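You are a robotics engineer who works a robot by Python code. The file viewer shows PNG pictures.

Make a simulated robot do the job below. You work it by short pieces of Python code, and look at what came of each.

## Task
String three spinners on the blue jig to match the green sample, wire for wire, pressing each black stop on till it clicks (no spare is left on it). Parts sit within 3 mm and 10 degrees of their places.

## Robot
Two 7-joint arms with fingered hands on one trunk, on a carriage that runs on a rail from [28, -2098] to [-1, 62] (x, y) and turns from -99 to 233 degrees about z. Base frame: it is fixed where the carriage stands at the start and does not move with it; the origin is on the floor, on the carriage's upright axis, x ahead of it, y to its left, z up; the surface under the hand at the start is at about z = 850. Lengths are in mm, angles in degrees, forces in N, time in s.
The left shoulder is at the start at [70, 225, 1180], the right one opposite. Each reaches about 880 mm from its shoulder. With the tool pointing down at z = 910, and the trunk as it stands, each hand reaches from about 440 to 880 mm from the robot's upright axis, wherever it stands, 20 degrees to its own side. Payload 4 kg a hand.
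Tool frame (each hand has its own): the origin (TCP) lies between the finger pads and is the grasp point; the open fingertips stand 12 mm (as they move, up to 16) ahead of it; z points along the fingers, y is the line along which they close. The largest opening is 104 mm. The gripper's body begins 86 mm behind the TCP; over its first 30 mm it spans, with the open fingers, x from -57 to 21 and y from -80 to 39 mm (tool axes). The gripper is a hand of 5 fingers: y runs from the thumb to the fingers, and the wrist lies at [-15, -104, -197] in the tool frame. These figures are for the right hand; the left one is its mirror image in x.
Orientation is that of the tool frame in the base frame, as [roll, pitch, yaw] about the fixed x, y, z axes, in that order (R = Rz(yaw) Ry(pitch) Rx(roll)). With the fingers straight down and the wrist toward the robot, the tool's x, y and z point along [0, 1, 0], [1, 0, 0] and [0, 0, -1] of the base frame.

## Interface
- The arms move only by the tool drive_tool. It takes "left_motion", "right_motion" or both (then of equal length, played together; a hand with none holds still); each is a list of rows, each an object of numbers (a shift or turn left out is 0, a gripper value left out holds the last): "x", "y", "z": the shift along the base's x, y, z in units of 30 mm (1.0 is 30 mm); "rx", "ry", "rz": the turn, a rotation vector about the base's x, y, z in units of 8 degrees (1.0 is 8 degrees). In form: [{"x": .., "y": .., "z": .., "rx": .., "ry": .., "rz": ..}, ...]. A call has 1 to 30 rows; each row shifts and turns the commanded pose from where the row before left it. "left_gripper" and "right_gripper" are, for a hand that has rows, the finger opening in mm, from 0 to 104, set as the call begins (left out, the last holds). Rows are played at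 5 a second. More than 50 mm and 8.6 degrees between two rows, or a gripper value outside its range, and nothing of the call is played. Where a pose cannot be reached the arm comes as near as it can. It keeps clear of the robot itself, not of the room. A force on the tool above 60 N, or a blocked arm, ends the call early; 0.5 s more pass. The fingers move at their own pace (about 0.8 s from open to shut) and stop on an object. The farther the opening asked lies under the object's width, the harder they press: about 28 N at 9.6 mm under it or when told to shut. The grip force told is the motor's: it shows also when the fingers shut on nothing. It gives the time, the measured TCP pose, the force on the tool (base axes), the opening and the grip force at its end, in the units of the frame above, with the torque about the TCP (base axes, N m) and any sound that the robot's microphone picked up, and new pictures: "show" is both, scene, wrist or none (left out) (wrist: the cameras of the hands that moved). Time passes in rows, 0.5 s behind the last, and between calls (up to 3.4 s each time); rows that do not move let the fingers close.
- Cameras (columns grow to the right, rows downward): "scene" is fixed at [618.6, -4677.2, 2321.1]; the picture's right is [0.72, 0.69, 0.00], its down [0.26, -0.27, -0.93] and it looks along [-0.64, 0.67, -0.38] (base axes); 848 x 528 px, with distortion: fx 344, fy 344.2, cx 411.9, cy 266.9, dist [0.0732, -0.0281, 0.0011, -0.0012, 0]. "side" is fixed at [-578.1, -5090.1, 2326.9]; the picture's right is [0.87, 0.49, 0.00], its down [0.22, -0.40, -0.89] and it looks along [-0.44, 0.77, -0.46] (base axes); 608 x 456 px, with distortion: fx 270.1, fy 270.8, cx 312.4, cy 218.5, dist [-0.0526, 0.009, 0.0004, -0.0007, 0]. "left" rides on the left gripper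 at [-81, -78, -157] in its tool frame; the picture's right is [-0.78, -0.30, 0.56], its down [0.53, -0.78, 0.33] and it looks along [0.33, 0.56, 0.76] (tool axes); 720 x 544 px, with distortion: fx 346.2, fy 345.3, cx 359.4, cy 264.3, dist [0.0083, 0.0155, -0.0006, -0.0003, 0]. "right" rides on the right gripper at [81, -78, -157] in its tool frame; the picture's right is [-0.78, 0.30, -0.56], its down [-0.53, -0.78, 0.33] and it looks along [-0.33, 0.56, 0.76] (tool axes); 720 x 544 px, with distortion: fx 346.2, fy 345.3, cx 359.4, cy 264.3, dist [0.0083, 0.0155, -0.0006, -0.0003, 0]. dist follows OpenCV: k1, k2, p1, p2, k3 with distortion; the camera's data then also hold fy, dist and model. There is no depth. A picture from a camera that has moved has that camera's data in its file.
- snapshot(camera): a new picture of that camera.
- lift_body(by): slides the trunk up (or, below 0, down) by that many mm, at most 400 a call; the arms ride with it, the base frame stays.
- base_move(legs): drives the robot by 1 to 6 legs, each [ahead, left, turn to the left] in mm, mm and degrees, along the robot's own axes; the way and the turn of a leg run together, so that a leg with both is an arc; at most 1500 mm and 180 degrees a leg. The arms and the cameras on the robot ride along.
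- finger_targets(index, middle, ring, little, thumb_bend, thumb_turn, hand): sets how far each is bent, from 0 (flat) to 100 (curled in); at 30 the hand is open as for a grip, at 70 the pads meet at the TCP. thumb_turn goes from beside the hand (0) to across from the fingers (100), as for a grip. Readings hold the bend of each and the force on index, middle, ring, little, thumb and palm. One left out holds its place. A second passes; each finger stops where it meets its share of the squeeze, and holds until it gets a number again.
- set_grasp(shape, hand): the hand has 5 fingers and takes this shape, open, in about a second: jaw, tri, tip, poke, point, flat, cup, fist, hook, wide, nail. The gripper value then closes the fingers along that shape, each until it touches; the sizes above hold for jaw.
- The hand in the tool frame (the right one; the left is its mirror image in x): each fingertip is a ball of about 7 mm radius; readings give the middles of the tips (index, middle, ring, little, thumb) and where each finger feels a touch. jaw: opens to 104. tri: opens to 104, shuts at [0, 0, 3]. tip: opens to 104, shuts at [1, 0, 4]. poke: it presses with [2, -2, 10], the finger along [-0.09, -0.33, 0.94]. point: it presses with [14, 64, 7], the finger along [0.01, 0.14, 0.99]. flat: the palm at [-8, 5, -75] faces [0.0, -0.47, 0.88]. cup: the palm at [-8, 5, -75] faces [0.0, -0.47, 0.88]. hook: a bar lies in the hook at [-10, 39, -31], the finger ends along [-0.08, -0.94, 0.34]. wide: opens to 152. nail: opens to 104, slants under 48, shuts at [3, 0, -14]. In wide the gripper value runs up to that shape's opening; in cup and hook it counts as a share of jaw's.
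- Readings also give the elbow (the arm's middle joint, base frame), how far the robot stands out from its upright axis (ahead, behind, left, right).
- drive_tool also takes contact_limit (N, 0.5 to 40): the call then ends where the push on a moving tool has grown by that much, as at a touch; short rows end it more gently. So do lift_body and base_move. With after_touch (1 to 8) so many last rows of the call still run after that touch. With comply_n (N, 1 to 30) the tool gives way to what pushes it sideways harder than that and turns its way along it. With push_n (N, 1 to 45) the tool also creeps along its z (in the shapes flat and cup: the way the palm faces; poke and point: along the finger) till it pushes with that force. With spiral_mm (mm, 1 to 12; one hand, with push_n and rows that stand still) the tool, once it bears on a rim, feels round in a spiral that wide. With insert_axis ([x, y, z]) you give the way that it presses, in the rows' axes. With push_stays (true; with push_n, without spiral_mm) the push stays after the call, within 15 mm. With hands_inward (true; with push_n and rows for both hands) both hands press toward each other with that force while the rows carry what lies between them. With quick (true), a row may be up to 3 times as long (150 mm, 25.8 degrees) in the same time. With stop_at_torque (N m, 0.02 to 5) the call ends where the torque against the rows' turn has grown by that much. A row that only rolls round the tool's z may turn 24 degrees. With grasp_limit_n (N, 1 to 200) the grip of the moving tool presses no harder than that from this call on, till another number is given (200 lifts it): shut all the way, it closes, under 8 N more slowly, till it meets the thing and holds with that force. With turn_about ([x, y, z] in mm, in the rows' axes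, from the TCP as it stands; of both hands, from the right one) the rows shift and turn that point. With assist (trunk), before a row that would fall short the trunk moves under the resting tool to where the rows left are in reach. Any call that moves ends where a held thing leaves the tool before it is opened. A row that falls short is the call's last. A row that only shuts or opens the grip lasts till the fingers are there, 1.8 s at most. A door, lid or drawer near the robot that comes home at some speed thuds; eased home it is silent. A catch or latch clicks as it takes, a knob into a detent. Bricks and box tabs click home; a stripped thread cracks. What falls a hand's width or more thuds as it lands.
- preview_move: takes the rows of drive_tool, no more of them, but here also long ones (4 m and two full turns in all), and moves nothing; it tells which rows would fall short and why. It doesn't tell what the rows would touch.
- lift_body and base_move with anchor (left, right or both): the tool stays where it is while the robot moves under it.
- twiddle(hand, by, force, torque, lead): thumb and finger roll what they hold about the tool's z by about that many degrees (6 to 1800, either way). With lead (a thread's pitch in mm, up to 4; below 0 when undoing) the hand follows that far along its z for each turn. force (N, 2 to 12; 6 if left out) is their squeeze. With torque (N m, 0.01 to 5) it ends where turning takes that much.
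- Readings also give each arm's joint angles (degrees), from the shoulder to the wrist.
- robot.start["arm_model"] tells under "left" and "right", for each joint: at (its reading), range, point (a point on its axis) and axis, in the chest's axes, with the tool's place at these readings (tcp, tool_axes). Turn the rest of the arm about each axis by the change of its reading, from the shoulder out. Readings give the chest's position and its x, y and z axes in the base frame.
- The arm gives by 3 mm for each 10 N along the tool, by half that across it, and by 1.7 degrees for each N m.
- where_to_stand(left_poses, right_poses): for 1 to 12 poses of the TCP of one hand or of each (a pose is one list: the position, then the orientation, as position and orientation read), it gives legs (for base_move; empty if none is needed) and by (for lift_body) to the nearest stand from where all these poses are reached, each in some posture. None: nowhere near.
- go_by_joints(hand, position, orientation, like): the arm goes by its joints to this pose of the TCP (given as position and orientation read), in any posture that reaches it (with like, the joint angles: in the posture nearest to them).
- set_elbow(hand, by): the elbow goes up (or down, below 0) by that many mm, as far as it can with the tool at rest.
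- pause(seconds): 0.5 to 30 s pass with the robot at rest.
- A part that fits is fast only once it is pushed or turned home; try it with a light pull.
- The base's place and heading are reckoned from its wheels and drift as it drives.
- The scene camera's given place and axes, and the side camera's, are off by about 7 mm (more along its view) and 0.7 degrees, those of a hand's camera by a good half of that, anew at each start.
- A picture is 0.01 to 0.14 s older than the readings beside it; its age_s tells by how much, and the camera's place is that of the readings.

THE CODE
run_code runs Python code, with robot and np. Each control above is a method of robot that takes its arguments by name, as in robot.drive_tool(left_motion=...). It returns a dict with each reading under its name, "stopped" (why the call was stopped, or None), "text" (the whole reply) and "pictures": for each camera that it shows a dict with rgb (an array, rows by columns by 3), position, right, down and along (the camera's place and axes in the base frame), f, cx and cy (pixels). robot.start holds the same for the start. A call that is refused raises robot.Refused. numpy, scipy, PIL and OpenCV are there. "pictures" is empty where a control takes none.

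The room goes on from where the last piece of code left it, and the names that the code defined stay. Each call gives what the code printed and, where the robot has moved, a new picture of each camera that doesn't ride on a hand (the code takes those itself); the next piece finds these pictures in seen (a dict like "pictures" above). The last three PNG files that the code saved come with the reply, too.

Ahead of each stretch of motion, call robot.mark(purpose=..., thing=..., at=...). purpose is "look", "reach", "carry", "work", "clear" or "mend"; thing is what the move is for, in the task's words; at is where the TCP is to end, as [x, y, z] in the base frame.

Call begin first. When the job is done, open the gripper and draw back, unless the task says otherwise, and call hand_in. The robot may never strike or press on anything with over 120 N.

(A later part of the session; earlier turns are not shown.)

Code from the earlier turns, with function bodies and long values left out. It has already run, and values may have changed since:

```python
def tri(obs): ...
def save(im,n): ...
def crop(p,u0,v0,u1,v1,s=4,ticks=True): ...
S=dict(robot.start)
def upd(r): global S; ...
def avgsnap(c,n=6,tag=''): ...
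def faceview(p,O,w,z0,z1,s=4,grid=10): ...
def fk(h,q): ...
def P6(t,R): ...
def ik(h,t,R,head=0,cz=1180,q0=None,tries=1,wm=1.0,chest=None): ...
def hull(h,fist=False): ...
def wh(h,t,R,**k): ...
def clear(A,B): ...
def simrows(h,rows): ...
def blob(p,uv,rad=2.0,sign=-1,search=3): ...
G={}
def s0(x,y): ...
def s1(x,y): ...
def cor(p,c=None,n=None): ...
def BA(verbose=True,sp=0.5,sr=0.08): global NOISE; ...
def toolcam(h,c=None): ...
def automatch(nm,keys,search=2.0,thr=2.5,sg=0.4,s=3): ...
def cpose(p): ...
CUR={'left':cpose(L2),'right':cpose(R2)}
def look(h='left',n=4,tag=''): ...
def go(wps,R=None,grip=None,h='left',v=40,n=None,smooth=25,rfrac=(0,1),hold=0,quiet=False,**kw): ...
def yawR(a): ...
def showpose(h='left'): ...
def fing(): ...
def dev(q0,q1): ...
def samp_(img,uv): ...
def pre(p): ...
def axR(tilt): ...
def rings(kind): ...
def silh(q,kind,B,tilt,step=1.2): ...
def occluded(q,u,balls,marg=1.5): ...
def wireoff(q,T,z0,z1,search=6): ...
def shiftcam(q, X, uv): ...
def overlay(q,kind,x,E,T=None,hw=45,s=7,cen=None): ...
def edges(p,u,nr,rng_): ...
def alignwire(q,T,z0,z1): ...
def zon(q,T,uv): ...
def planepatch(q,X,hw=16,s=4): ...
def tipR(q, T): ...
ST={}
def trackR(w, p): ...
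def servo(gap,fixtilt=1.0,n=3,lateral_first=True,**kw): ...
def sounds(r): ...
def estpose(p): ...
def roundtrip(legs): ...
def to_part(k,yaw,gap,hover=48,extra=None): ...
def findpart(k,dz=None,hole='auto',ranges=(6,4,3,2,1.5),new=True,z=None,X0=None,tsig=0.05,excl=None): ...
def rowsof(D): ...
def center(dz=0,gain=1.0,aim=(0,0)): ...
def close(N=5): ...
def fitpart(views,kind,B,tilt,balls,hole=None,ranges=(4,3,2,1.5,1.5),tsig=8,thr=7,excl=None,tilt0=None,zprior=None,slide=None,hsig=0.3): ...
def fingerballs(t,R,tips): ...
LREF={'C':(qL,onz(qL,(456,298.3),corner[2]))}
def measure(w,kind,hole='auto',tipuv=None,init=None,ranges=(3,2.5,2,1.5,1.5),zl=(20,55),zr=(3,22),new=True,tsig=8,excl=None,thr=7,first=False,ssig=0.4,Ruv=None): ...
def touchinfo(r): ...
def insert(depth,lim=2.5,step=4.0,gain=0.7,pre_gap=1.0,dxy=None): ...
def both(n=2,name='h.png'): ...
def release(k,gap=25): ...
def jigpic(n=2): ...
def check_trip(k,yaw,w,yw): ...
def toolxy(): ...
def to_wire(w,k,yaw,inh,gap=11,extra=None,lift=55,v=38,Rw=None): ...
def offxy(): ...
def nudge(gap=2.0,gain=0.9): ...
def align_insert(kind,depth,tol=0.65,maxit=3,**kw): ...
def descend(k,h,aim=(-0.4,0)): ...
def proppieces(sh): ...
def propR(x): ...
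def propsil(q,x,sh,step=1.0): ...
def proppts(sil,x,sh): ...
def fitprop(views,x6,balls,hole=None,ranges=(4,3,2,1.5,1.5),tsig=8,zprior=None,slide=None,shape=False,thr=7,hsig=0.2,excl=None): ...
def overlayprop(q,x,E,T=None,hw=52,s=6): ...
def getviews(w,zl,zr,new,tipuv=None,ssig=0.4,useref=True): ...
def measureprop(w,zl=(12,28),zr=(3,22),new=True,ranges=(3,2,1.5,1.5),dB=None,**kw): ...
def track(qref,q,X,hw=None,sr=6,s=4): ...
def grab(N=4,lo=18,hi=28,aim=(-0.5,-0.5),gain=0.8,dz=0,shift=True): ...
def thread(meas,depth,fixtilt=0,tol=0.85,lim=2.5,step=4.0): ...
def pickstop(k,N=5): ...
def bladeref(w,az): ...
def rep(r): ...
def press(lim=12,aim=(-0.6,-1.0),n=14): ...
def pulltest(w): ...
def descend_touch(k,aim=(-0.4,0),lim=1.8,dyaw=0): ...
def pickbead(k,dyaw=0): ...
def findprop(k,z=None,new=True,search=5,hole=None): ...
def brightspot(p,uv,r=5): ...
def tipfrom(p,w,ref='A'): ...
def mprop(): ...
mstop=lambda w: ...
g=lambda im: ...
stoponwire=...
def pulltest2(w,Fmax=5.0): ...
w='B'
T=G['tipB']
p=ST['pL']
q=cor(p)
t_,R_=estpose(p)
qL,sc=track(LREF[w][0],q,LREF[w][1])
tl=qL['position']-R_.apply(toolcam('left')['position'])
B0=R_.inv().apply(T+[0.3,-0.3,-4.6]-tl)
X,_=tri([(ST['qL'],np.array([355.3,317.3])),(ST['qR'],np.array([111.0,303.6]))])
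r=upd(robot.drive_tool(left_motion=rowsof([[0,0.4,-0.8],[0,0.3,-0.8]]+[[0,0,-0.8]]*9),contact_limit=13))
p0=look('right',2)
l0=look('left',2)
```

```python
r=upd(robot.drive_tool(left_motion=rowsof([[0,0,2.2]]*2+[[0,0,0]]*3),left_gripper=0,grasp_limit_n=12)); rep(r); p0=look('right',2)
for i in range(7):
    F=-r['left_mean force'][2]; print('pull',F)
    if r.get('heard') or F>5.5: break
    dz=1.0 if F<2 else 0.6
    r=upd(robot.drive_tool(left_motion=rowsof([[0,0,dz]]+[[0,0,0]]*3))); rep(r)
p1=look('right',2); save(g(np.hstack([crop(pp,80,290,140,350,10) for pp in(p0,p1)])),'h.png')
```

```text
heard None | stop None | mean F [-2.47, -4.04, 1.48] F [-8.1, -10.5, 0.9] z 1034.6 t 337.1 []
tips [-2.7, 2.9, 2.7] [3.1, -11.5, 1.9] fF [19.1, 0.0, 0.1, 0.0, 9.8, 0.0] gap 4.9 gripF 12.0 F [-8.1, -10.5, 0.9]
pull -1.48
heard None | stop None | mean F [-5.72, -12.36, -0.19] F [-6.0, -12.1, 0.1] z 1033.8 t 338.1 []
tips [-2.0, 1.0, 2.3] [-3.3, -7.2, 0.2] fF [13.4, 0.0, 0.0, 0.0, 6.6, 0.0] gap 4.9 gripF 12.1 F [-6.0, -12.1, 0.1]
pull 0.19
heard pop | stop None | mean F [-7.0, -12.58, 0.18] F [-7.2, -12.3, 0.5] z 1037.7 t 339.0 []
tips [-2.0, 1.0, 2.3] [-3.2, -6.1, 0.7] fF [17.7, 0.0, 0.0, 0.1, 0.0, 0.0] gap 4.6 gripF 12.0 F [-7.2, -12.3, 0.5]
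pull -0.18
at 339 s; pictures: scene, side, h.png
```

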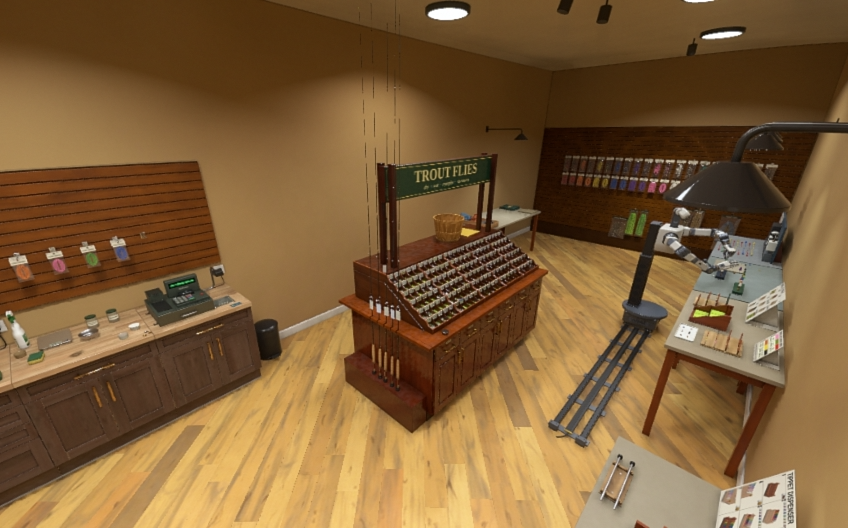

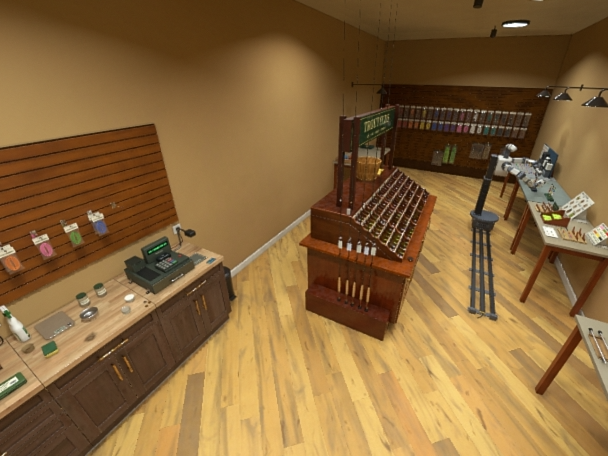

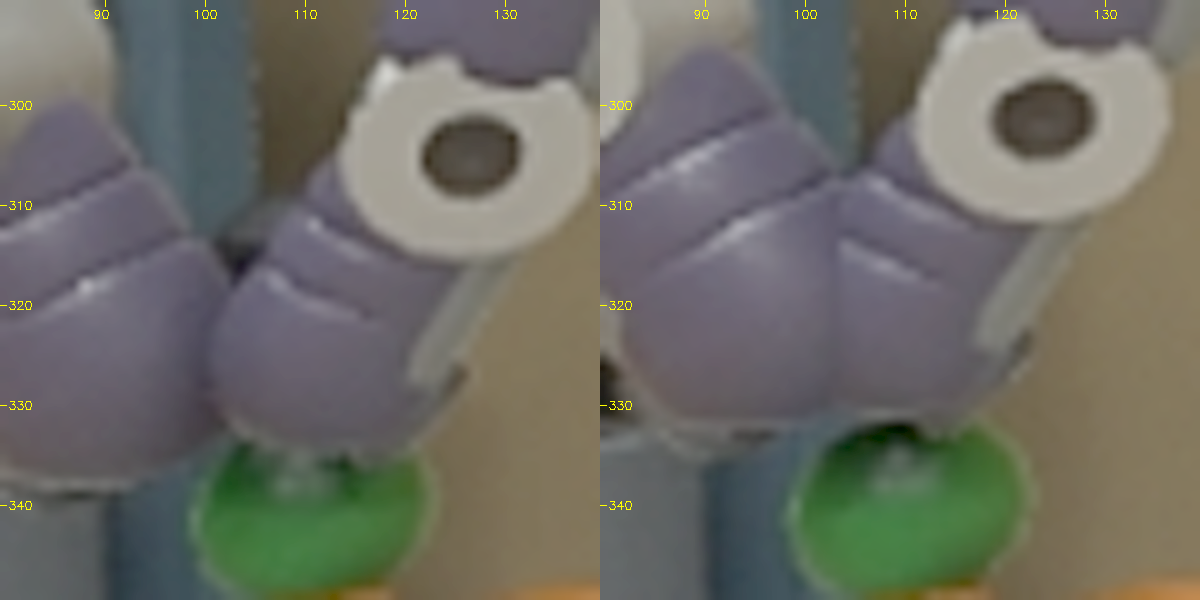

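```python
pl=look('left',3); pr=look('right',3)
save(g(np.hstack([crop(pl,320,280,410,370,7),crop(pr,65,280,155,370,7)])),'h.png'); print(S['left_touch'],S['left_position'],S['left_orientation'] if 'left_orientation' in S else '')
```

```text
[[0.7, -0.9, 0.8], None, None, None, None] [536.2, -5.9, 1037.7] [178.6, 0.6, 54.5]
at 339 s; pictures: h.png
```

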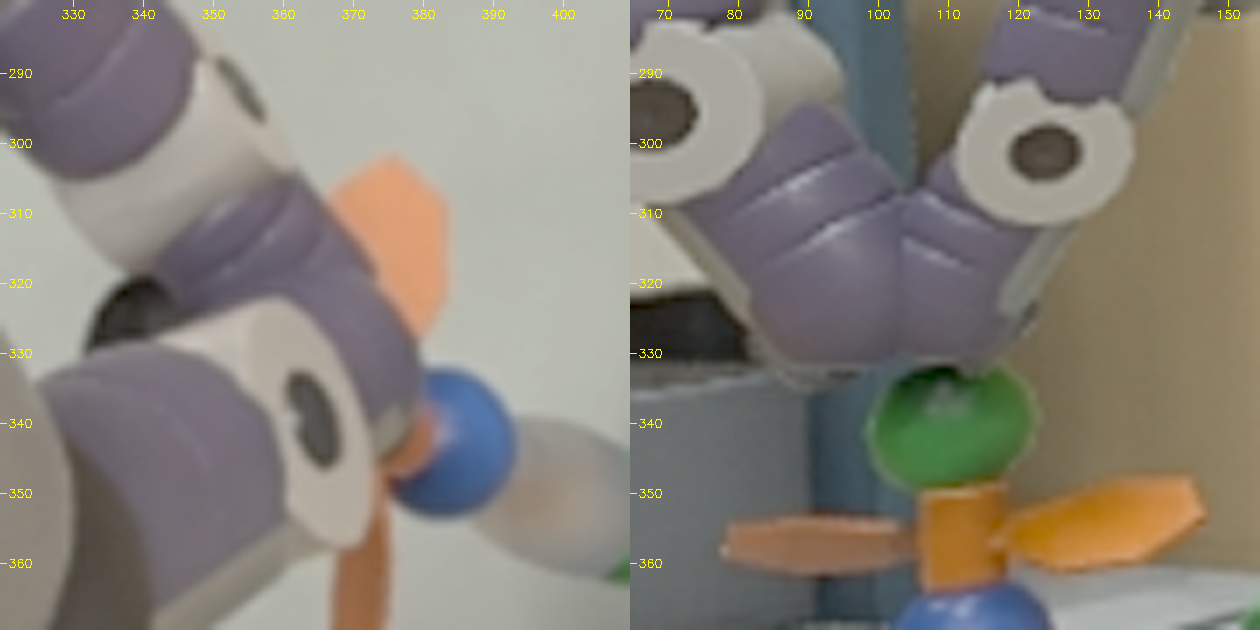

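```python
robot.mark(purpose='mend',thing='black stop',at=[540.,-1.,1038.])
r=upd(robot.drive_tool(left_motion=[dict(x=0)]*3,left_gripper=22)); rep(r)
pl=look('left',3); pr=look('right',3)
save(g(np.hstack([crop(pl,320,280,410,370,7),crop(pr,65,280,155,370,7)])),'h.png'); print(S['left_position'])
```

```text
heard None | stop None | mean F [-0.44, -0.1, 0.06] F [0.3, -0.2, 0.4] z 1035.3 t 341.8 []
tips [0.3, 18.0, 4.2] [0.1, -18.9, 3.2] fF [0.0, 0.0, 0.0, 0.0, 0.0, 0.0] gap 20.8 gripF 0.0 F [0.3, -0.2, 0.4]
[534.1, -7.5, 1035.3]
at 342 s; pictures: scene, side, h.png
```

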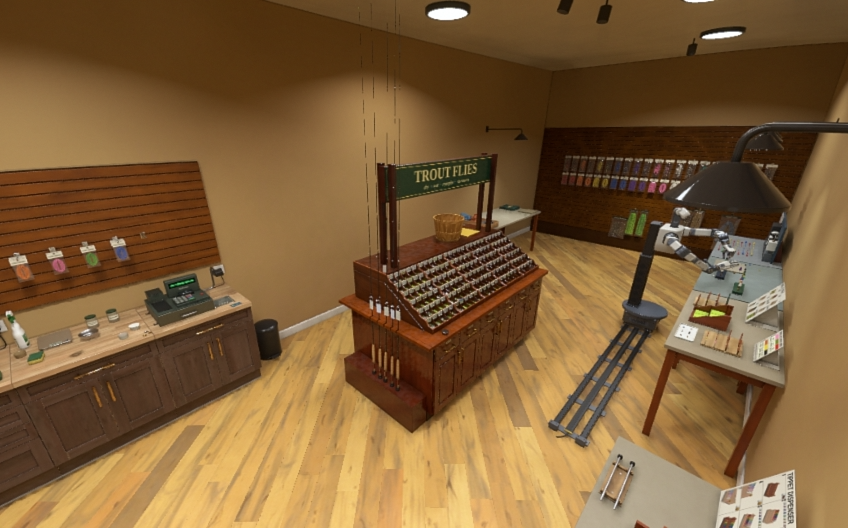

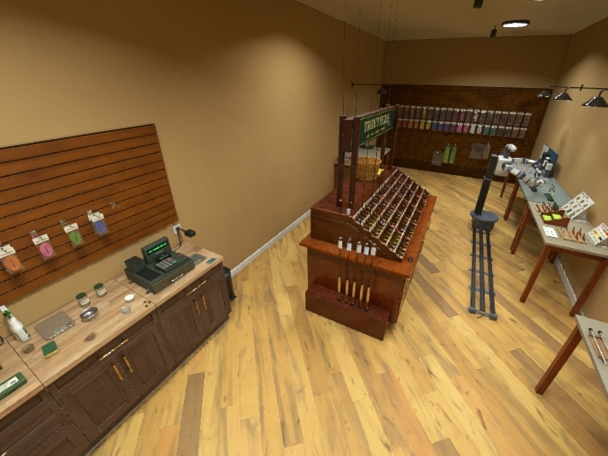

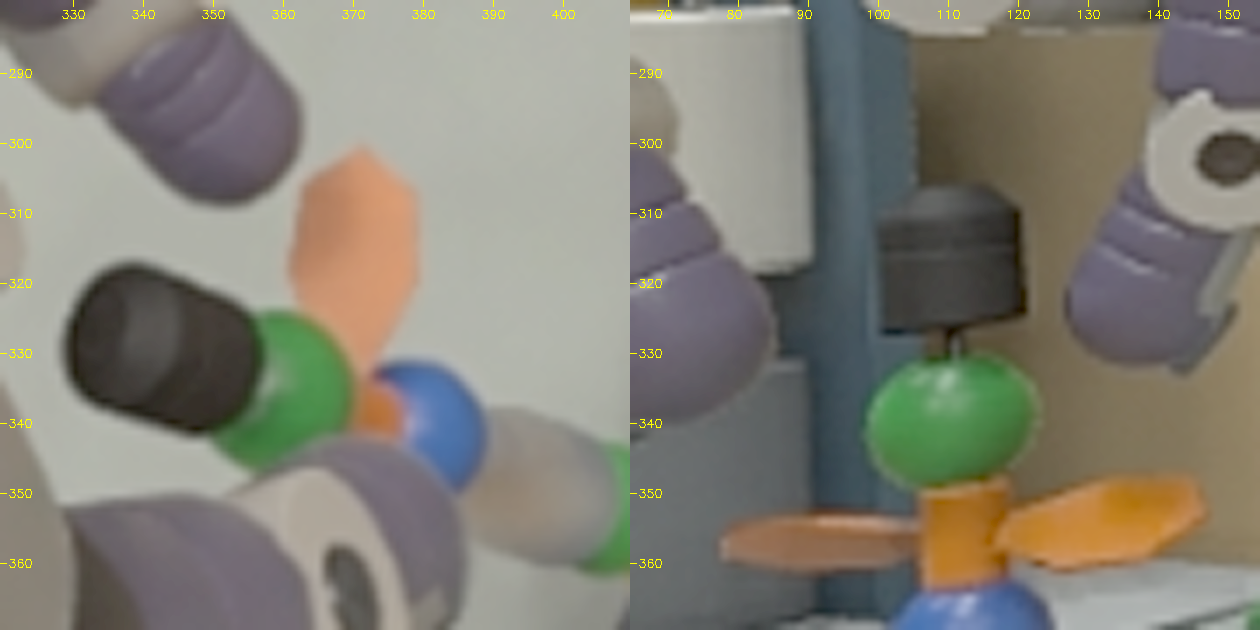

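```python
x=stoponwire('B'); tl,Rl=ST['tl'],ST['Rl']; Rn=yawR(-35)
tn=x[:3]-Rn.apply([-0.5,-0.8,10.0]); CUR['left']=(tl,Rl); print(tn-tl)
go([tn],Rn,n=3,quiet=True,contact_limit=4)
x=stoponwire('B'); B=ST['inhand'][0]; d=0.8*ST['Rl'].apply([B[0]+0.5,B[1]+0.8,0]); d[2]=0; print(d)
r=upd(robot.drive_tool(left_motion=rowsof([d]+[[0,0,0]]*4),left_gripper=0,grasp_limit_n=5)); rep(r)
both()
```

```text
off [ 0.4   0.37 -6.28] tilt [-0.9  0. ] sd [0.13 0.08 0.08 0.98 0.61] dil,slide [0.06 0.26 0.08] inhand [9.  0.9 5.4] | Rshift [-0.02  0.06] 0 L 0.81 0 hole res None
[7.0406402  6.59138149 4.55636855]
off [ 0.07  0.41 -6.24] tilt [0.6 0.3] sd [0.17 0.08 0.09 1.17 0.61] dil,slide [0.04 0.44 0.19] inhand [-10.1  -3.   11.9] | Rshift [-0.08  0.01] 0 L 0.97 0 hole res None
[-5.71695559 -5.36350472  0.        ]
heard None | stop None | mean F [1.47, -0.17, 0.18] F [1.7, 0.1, -0.1] z 1042.5 t 344.5 []
tips [-1.4, 7.7, 5.2] [0.2, -12.6, 2.2] fF [5.5, 0.0, 0.1, 0.0, 4.2, 0.0] gap 4.6 gripF 4.8 F [1.7, 0.1, -0.1]
at 345 s; pictures: scene, side, m.png, h.png
```

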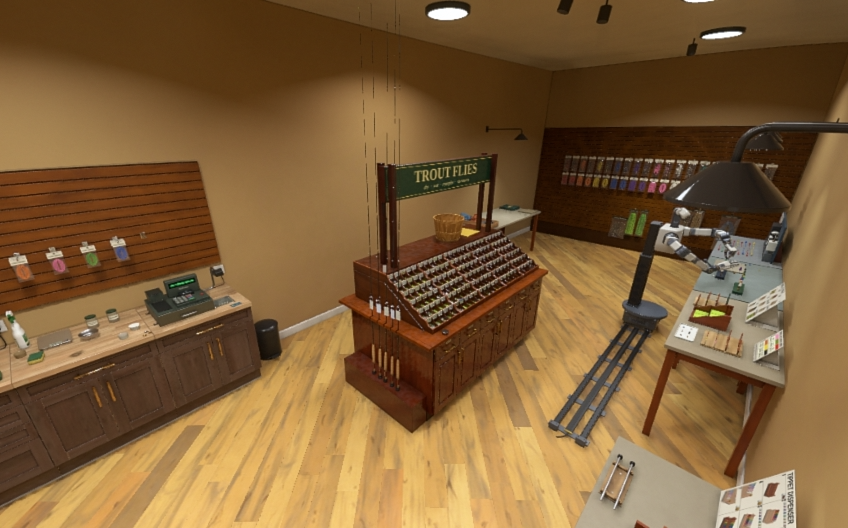

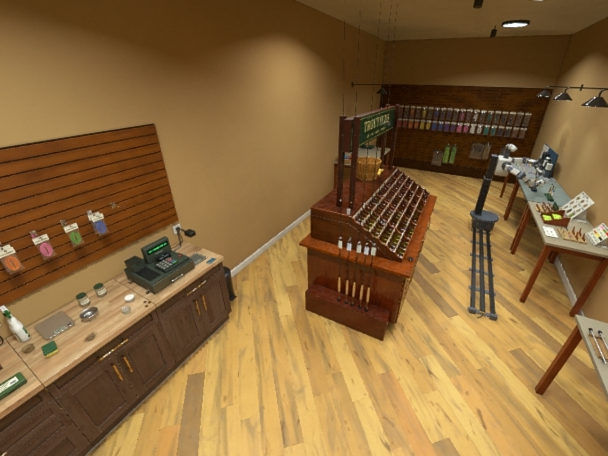

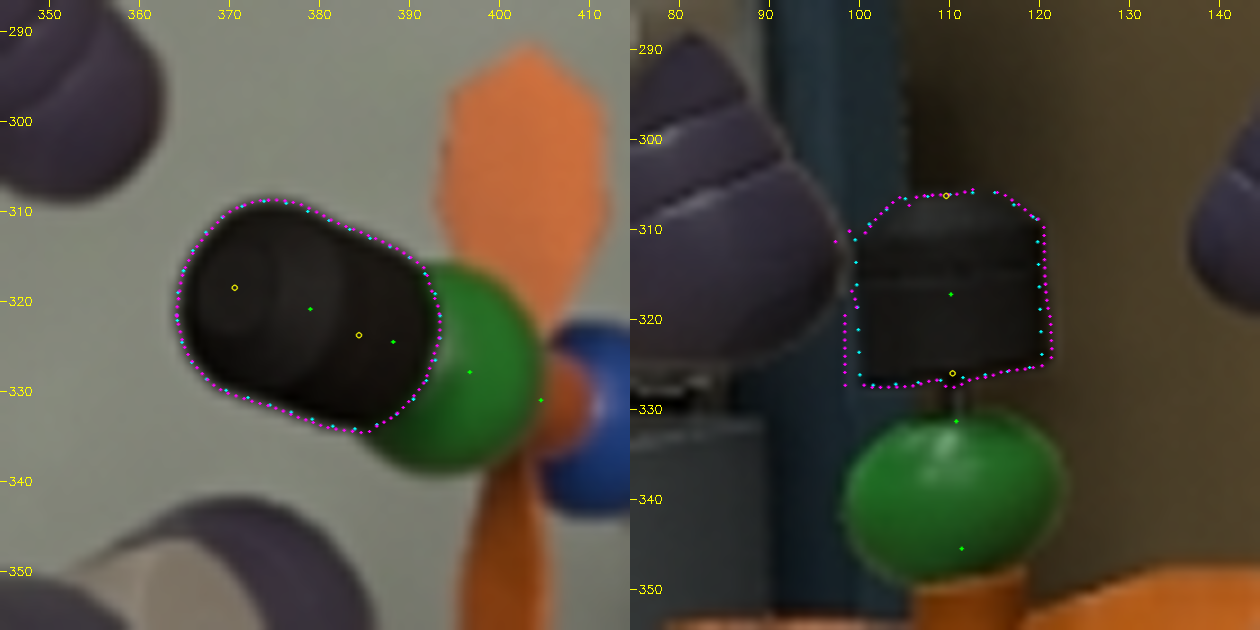

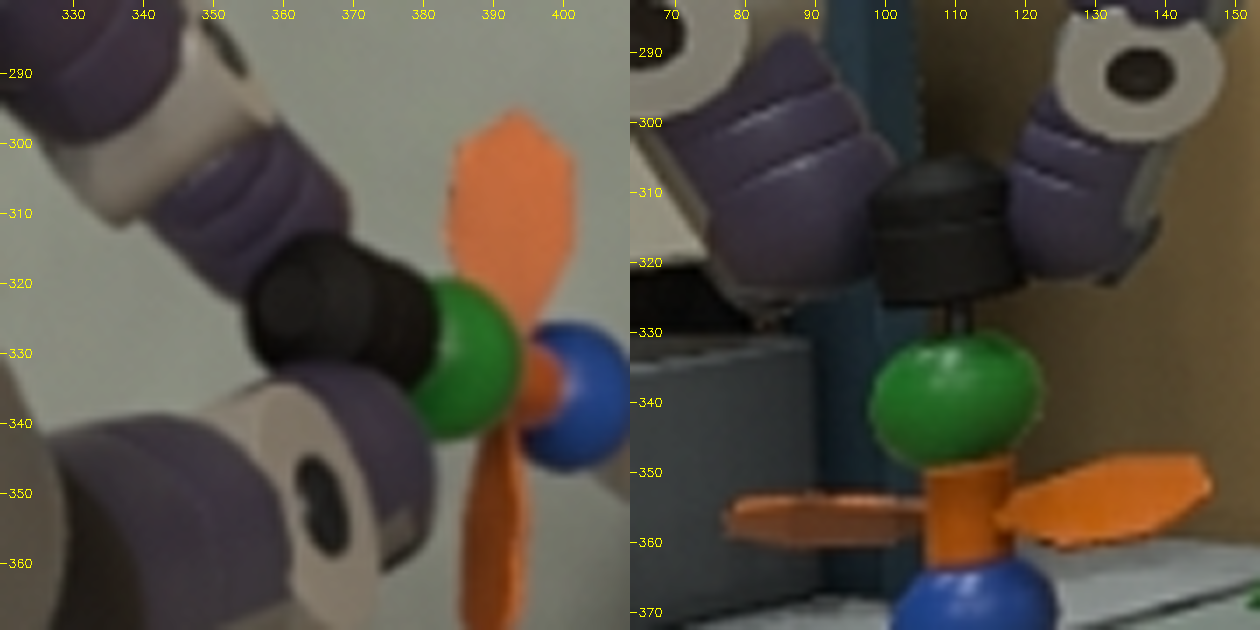

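```python
x=stoponwire('B',6.0); B=ST['inhand'][0]; d=0.9*ST['Rl'].apply([B[0]+0.5,B[1]+1.0,0]); d[2]=-1.5; print(d)
r=upd(robot.drive_tool(left_motion=rowsof([[0,0,0],[0,0,0],d]),left_gripper=17)); rep(r)
x=stoponwire('B'); B=ST['inhand'][0]; d=0.8*ST['Rl'].apply([B[0]+0.5,B[1]+1.0,0]); d[2]=0; print(d)
if np.linalg.norm(d)<2.5:
    r=upd(robot.drive_tool(left_motion=rowsof([d]+[[0,0,0]]*4),left_gripper=0,grasp_limit_n=5)); rep(r)
both()
```

```text
off [-0.17  0.06 -5.5 ] tilt [-3.3 -1.6] sd [0.16 0.12 0.1  1.41 0.95] dil,slide [0.04 0.04 0.2 ] inhand [-3.3 -1.3 11.6] | Rshift [-0.44  0.  ] 0 L 0.97 0 hole res None
[-1.65562982 -1.95230412 -1.5       ]
heard None | stop None | mean F None F [0.8, -0.7, 0.7] z 1041.6 t 346.1 []
tips [-0.5, 16.4, 3.9] [0.4, -15.7, 2.6] fF [0.0, 0.0, 0.1, 0.1, 0.0, 0.0] gap 17.7 gripF 0.1 F [0.8, -0.7, 0.7]
off [-0.16  0.12 -6.38] tilt [1.4 0.5] sd [0.14 0.1  0.08 1.04 0.73] dil,slide [-0.01  0.27  0.14] inhand [-1.  -0.4 10.6] | Rshift [-0.05  0.02] 0 L 0.96 0 hole res None
[ 0.13033015 -0.61391893  0.        ]
heard None | stop None | mean F [-0.43, 0.43, 0.32] F [-0.4, 1.0, 0.6] z 1041.9 t 347.7 []
tips [-1.8, 9.6, 3.0] [-0.7, -12.1, 3.3] fF [4.7, 0.0, 0.0, 0.0, 5.2, 0.0] gap 6.0 gripF 4.9 F [-0.4, 1.0, 0.6]
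at 348 s; pictures: scene, side, m.png, h.png
```

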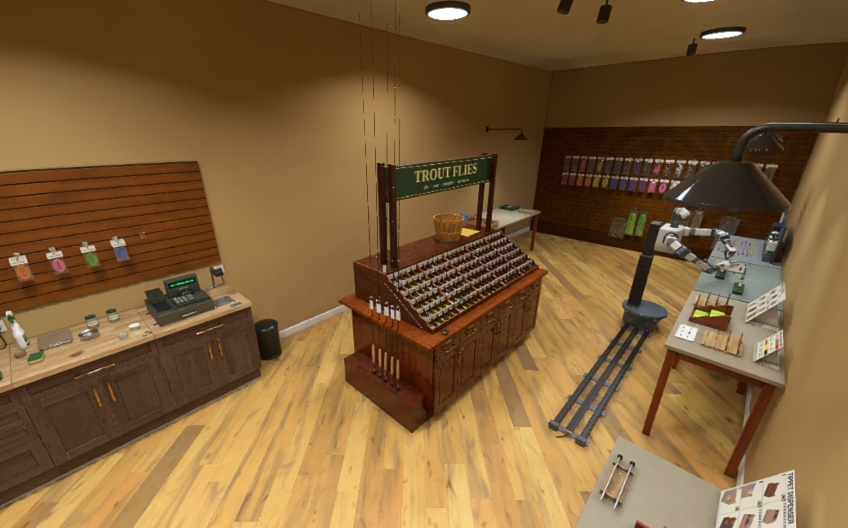

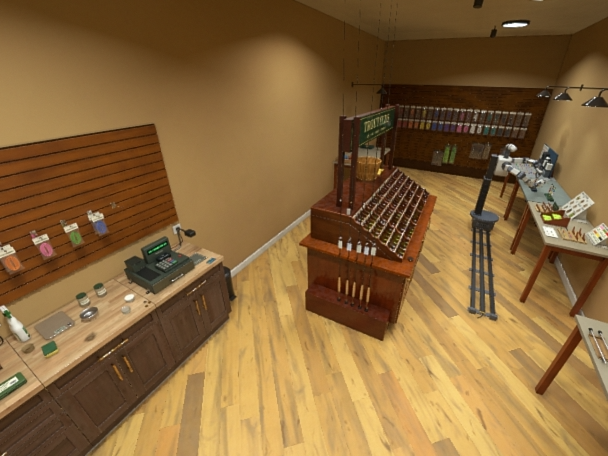

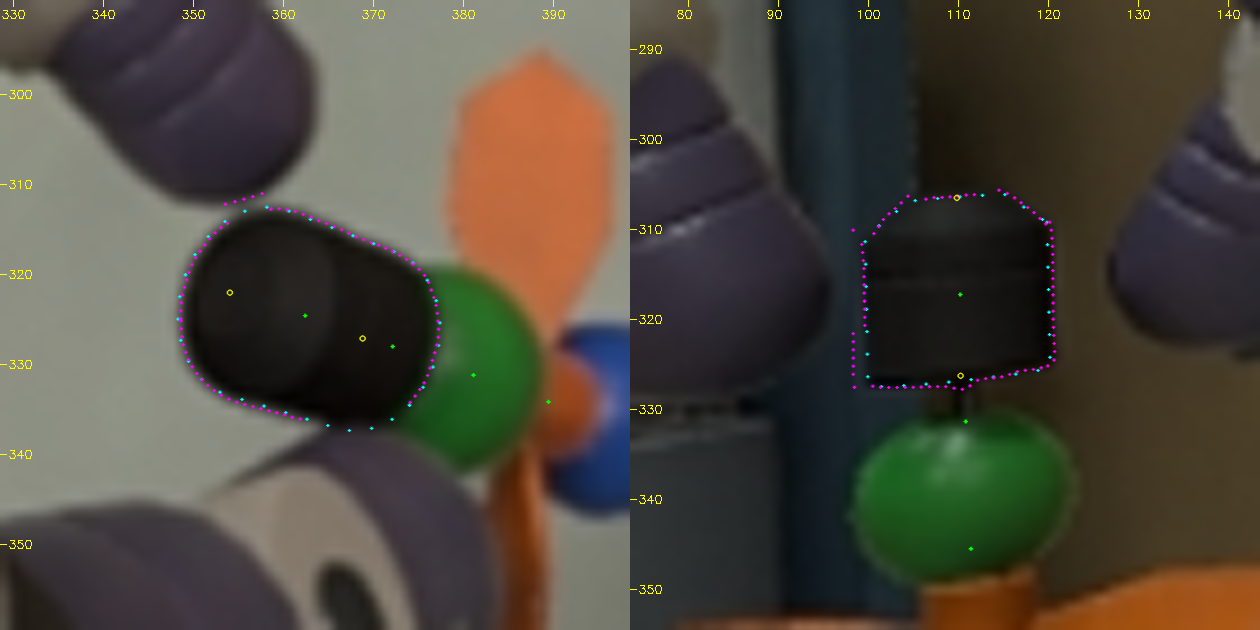

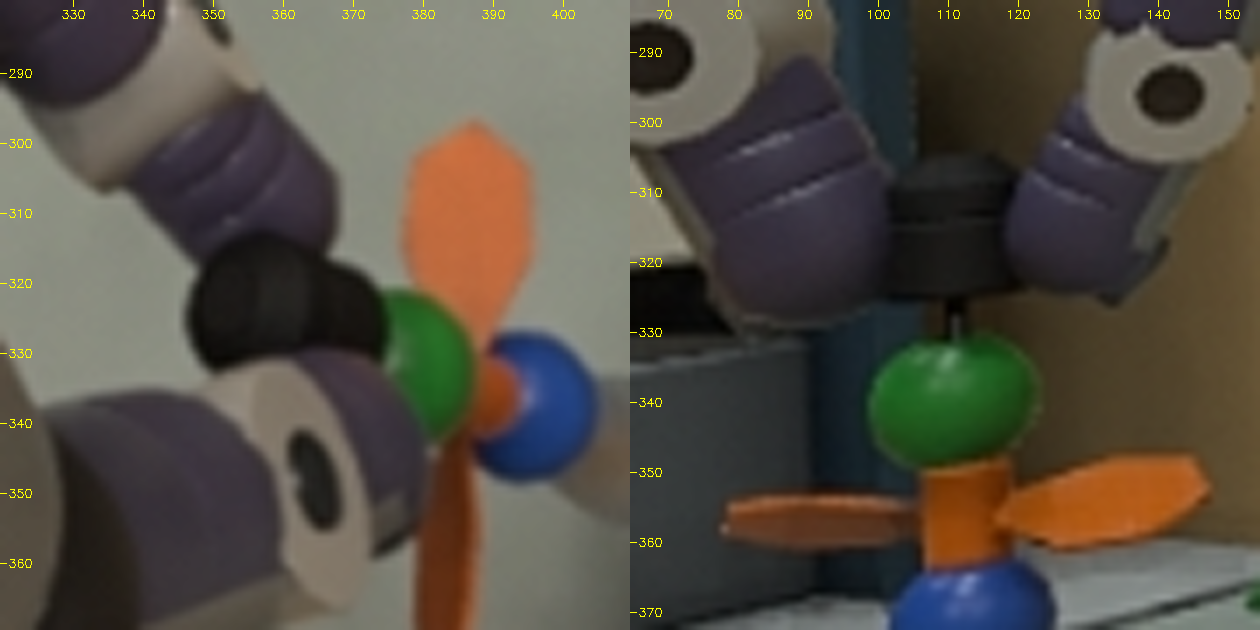

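```python
r=upd(robot.drive_tool(left_motion=rowsof([[0,0,2],[0,0,3.5],[0,0,2.8]]))); rep(r)
x=measure('B','stop',hole=None,zl=None,zr=(2,7),ssig=.3,init=(np.array([0,-1.2,10.4]),np.array([0,0,-1.])),ranges=(3,2,1.5))
save(g(np.hstack([crop(ST['pL'],335,295,395,355,10),crop(ST['pR'],80,280,140,340,10)])),'h.png')
```

```text
heard None | stop None | mean F None F [-0.2, 0.9, -0.5] z 1048.6 t 348.6 []
tips [-1.8, 9.6, 3.0] [-0.2, -11.0, 3.0] fF [5.2, 0.1, 0.0, 0.0, 5.0, 0.0] gap 5.3 gripF 5.2 F [-0.2, 0.9, -0.5]
off [ 0.28 -1.05  2.94] tilt [ 0.6 -3.3] sd [0.26 0.17 0.12 1.71 1.33] dil,slide [ 0.1   0.11 -0.16] inhand [-0.3 -0.8  9. ] | Rshift [-0.06  0.05] 0.05 L 0.96 0 hole res None
at 349 s; pictures: scene, side, m.png, h.png
```

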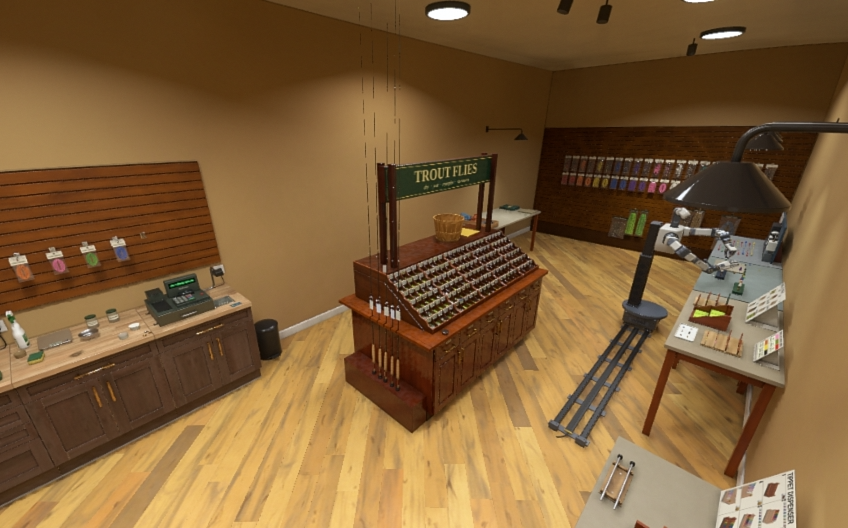

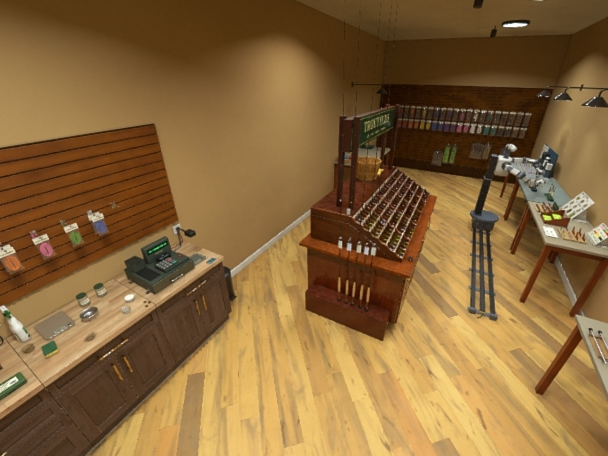

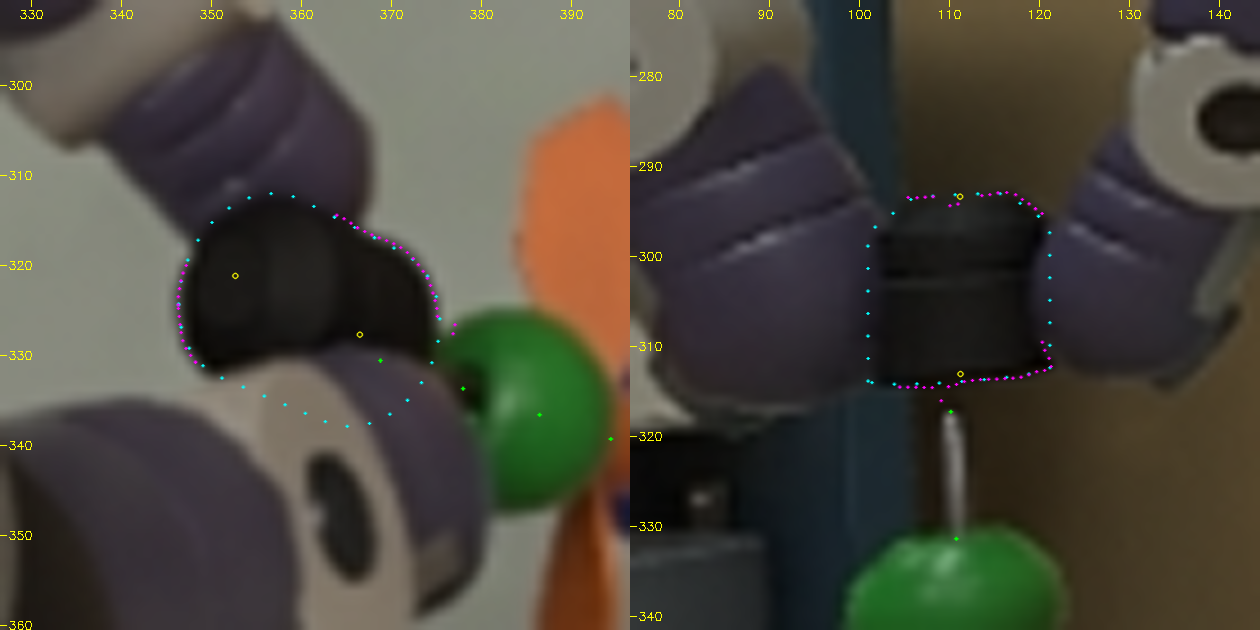

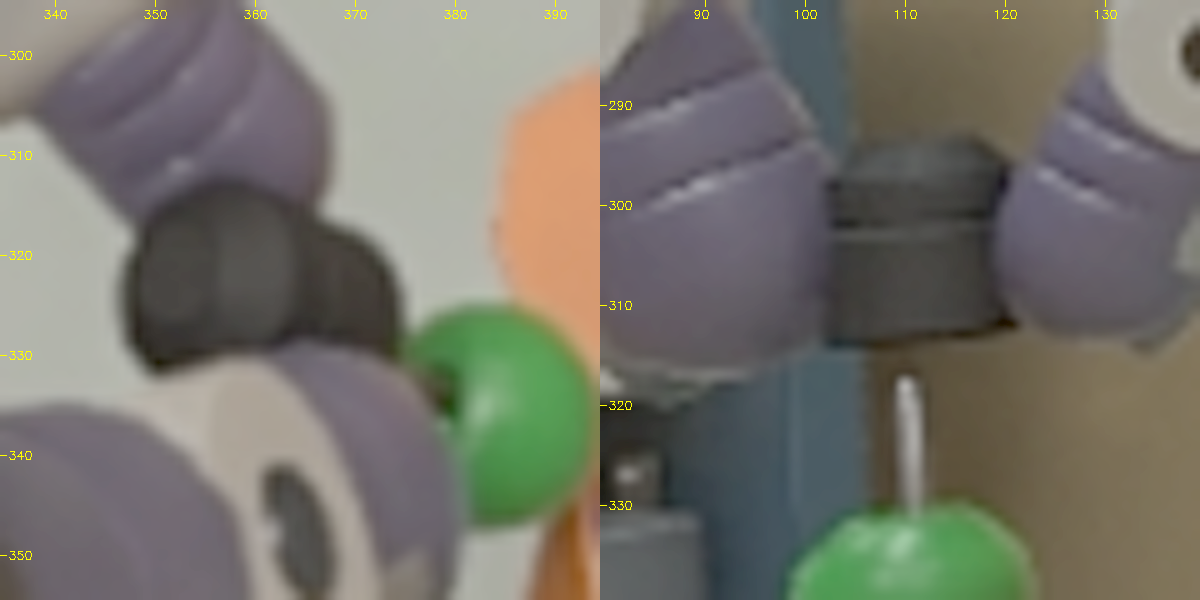

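```python
r=insert(6.3,dxy=(-0.2,0.85),lim=2.5,step=1.3)
x=measure('B','stop',hole=None,zl=None,zr=None,ssig=.2,init=ST['inhand'],ranges=(1.5,1.2))
if x[2]-G['tipB'][2]<-4.5:
    robot.mark(purpose='work',thing='black stop',at=[540.,-1.,1052.])
    r=upd(robot.drive_tool(left_motion=rowsof([[0,0,0],[0,0,0],[0,0,6],[0,0,9],[0,0,5]]),left_gripper=20,grasp_limit_n=13)); rep(r)
    x=stoponwire('B')
```

```text
left t 350.1 stop None pos [541.1, -1.1, 1039.7] ori [-179.9, -0.3, 55.8] F [-0.6, 0.4, -0.3] gap 5.3 gripF 5.6
([], None)
tips [-1.8, 9.6, 3.0] [-0.2, -11.0, 3.0] fF [4.7, 0.0, 0.0, 0.0, 5.3, 0.0] gap 5.3 gripF 5.6 F [-0.6, 0.4, -0.3]
off [ 0.49  0.09 -6.31] tilt [ 0.2 -1. ] sd [0.29 0.13 0.09 1.78 1.13] dil,slide [-0.03  0.03  0.11] inhand [-0.3 -0.3  9.4] | Rshift [0.26 0.1 ] 0 L 0.96 0 hole res None
heard None | stop None | mean F None F [-0.4, -0.1, -0.5] z 1059.6 t 352.4 []
tips [0.6, 17.2, 4.3] [0.4, -18.3, 2.9] fF [0.0, 0.0, 0.1, 0.0, 0.1, 0.1] gap 18.0 gripF 0.1 F [-0.4, -0.1, -0.5]
off [ 0.46 -0.19 -6.35] tilt [0.3 0.2] sd [0.14 0.11 0.08 0.99 0.77] dil,slide [-0.06  0.26  0.2 ] inhand [-0.4 -0.4 29.5] | Rshift [0.01 0.04] 0 L 0.98 0 hole res None
at 352 s; pictures: scene, side, h.png, m.png
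```

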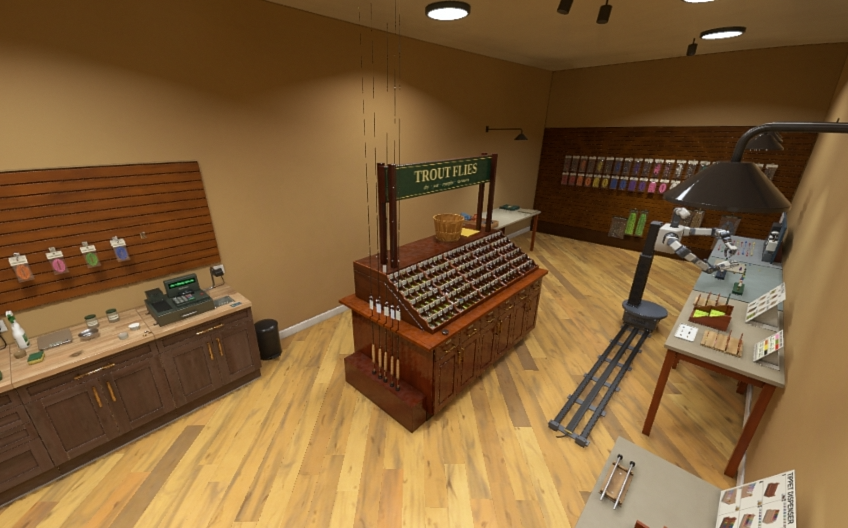

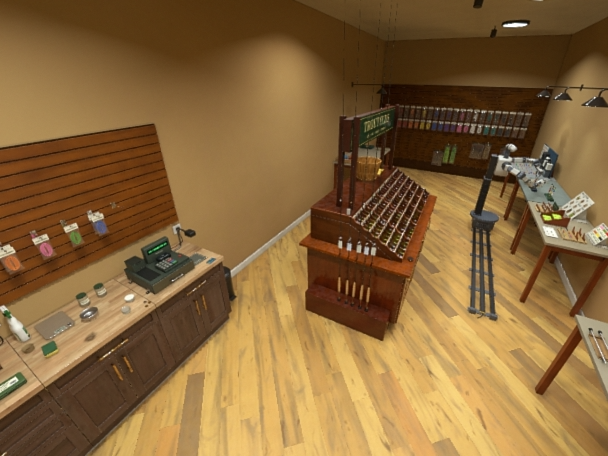

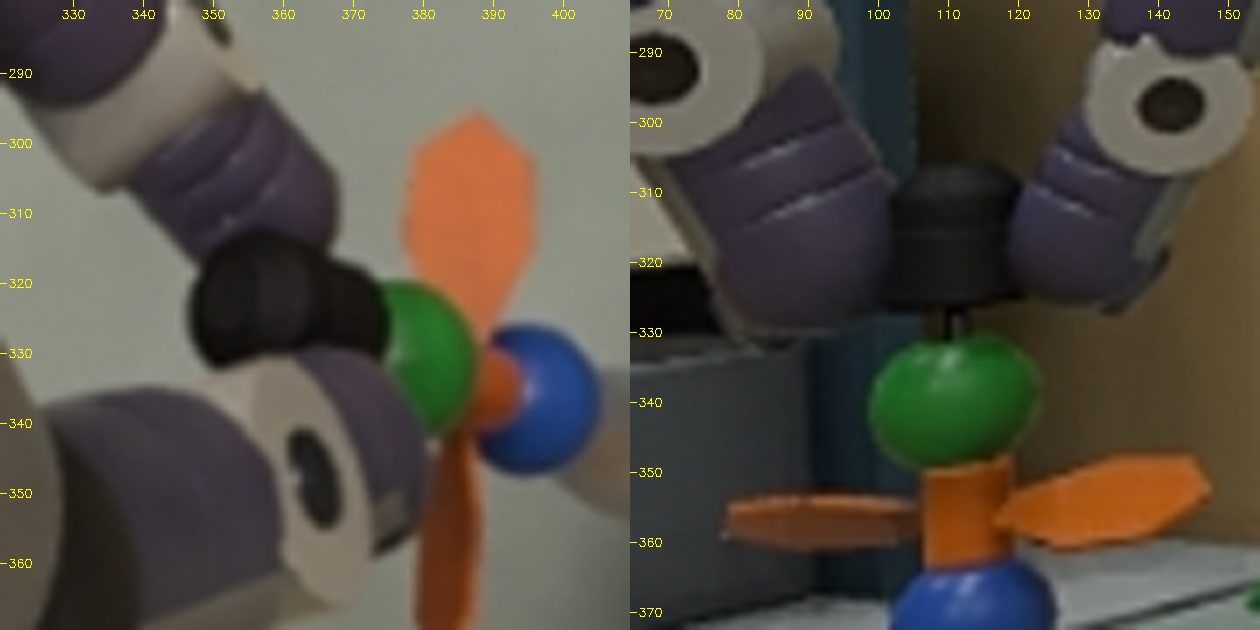

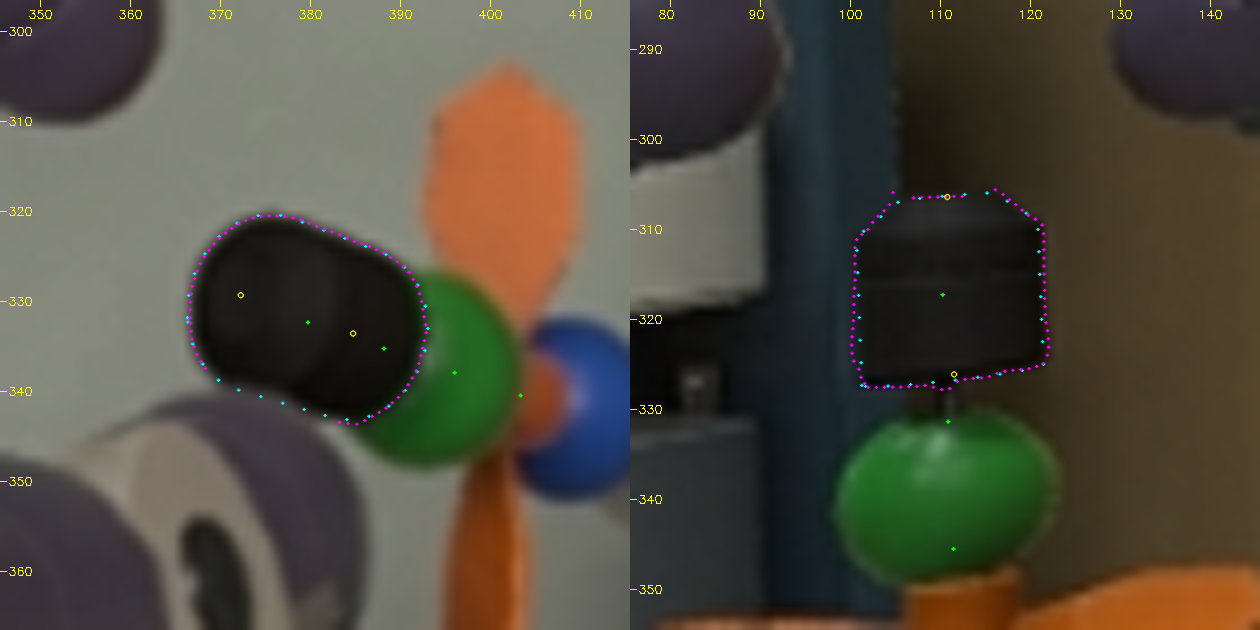

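```python
B=ST['inhand'][0].copy()
r=upd(robot.drive_tool(left_motion=[dict(x=0)]*3,left_gripper=0)); rep(r)
pl=look('left',3); pr=look('right',3)
save(g(np.hstack([crop(pl,335,295,405,365,9),crop(pr,75,275,145,345,9)])),'h.png')
```

```text
heard None | stop None | mean F [0.11, 0.16, -0.07] F [0.1, -0.6, 0.3] z 1059.4 t 353.9 []
tips [-1.8, 3.3, 4.5] [0.3, -5.8, 3.4] fF [0.1, 0.1, 0.1, 0.1, 0.0, 0.0] gap 0.1 gripF 13.0 F [0.1, -0.6, 0.3]
at 355 s; pictures: scene, side, h.png
```

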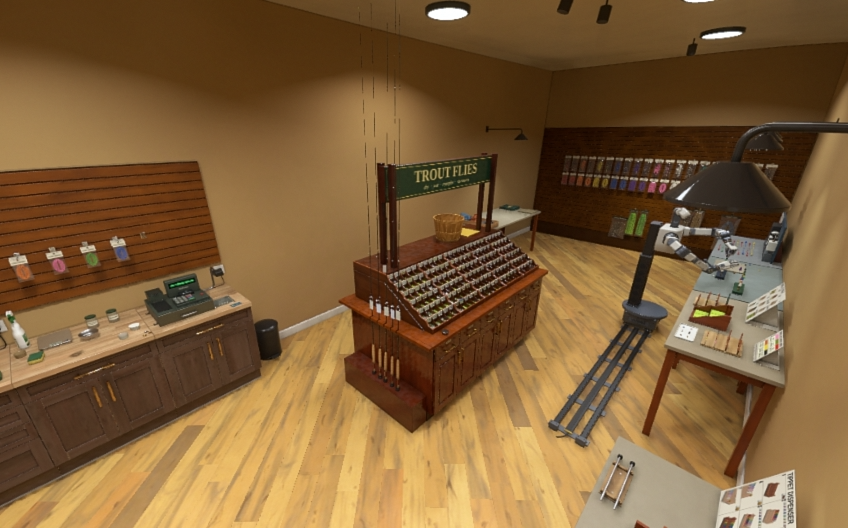

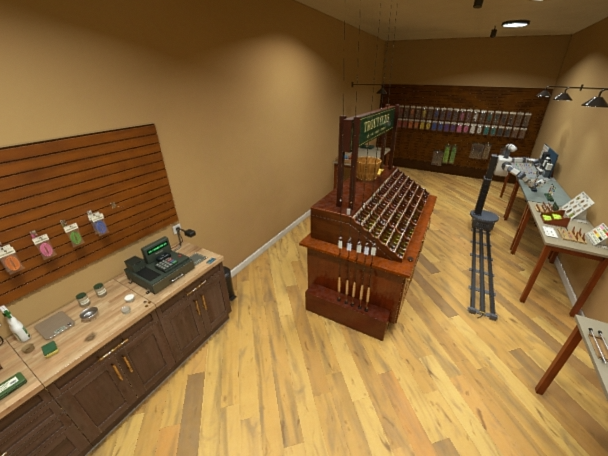

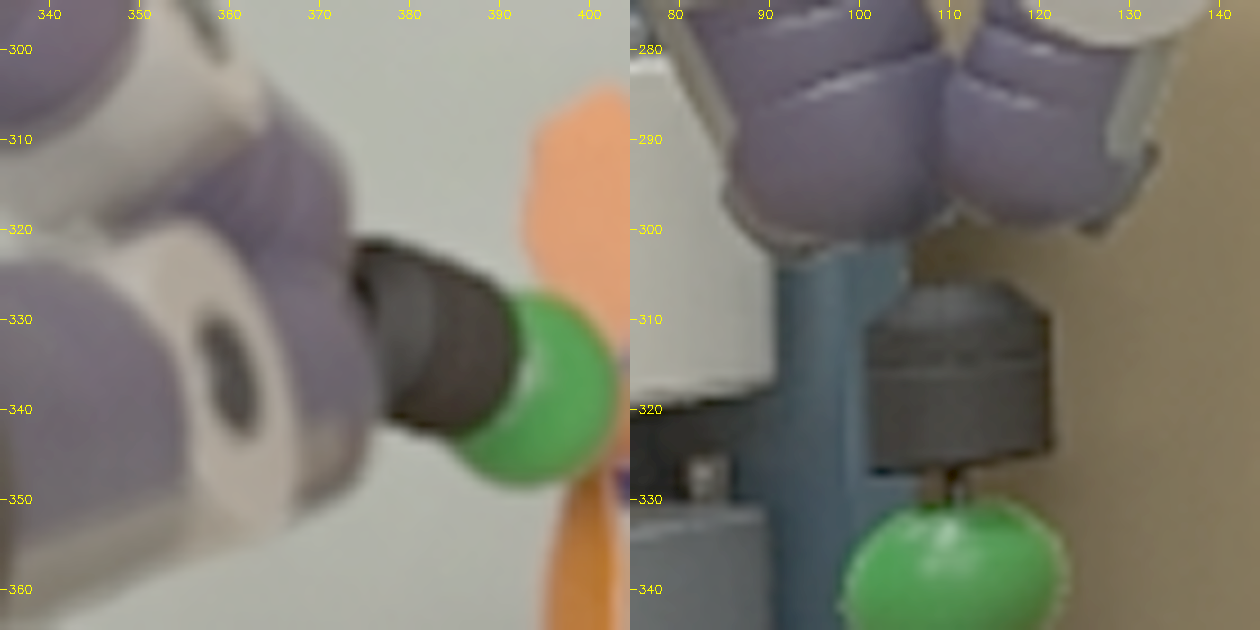

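```python
r=upd(robot.drive_tool(left_motion=rowsof([[0,0.3,-2],[0,0,-2]]+[[0,0,-0.9]]*13),contact_limit=12)); rep(r); both()
```

```text
heard snap | stop stopped in row 15 (left hand): the force on the tool changed by as much as was asked; the commanded pose now lies on the row's line, as far along as the tool got | mean F None F [0.4, 0.7, 2.6] z 1050.9 t 358.3 ['stopped in row 15 (left hand)']
tips [-1.7, 1.2, 2.9] [3.6, -7.1, 3.7] fF [0.1, 0.1, 0.0, 0.1, 0.1, 0.0] gap 0.1 gripF 4.5 F [0.4, 0.7, 2.6]
at 358 s; pictures: scene, side, h.png
```

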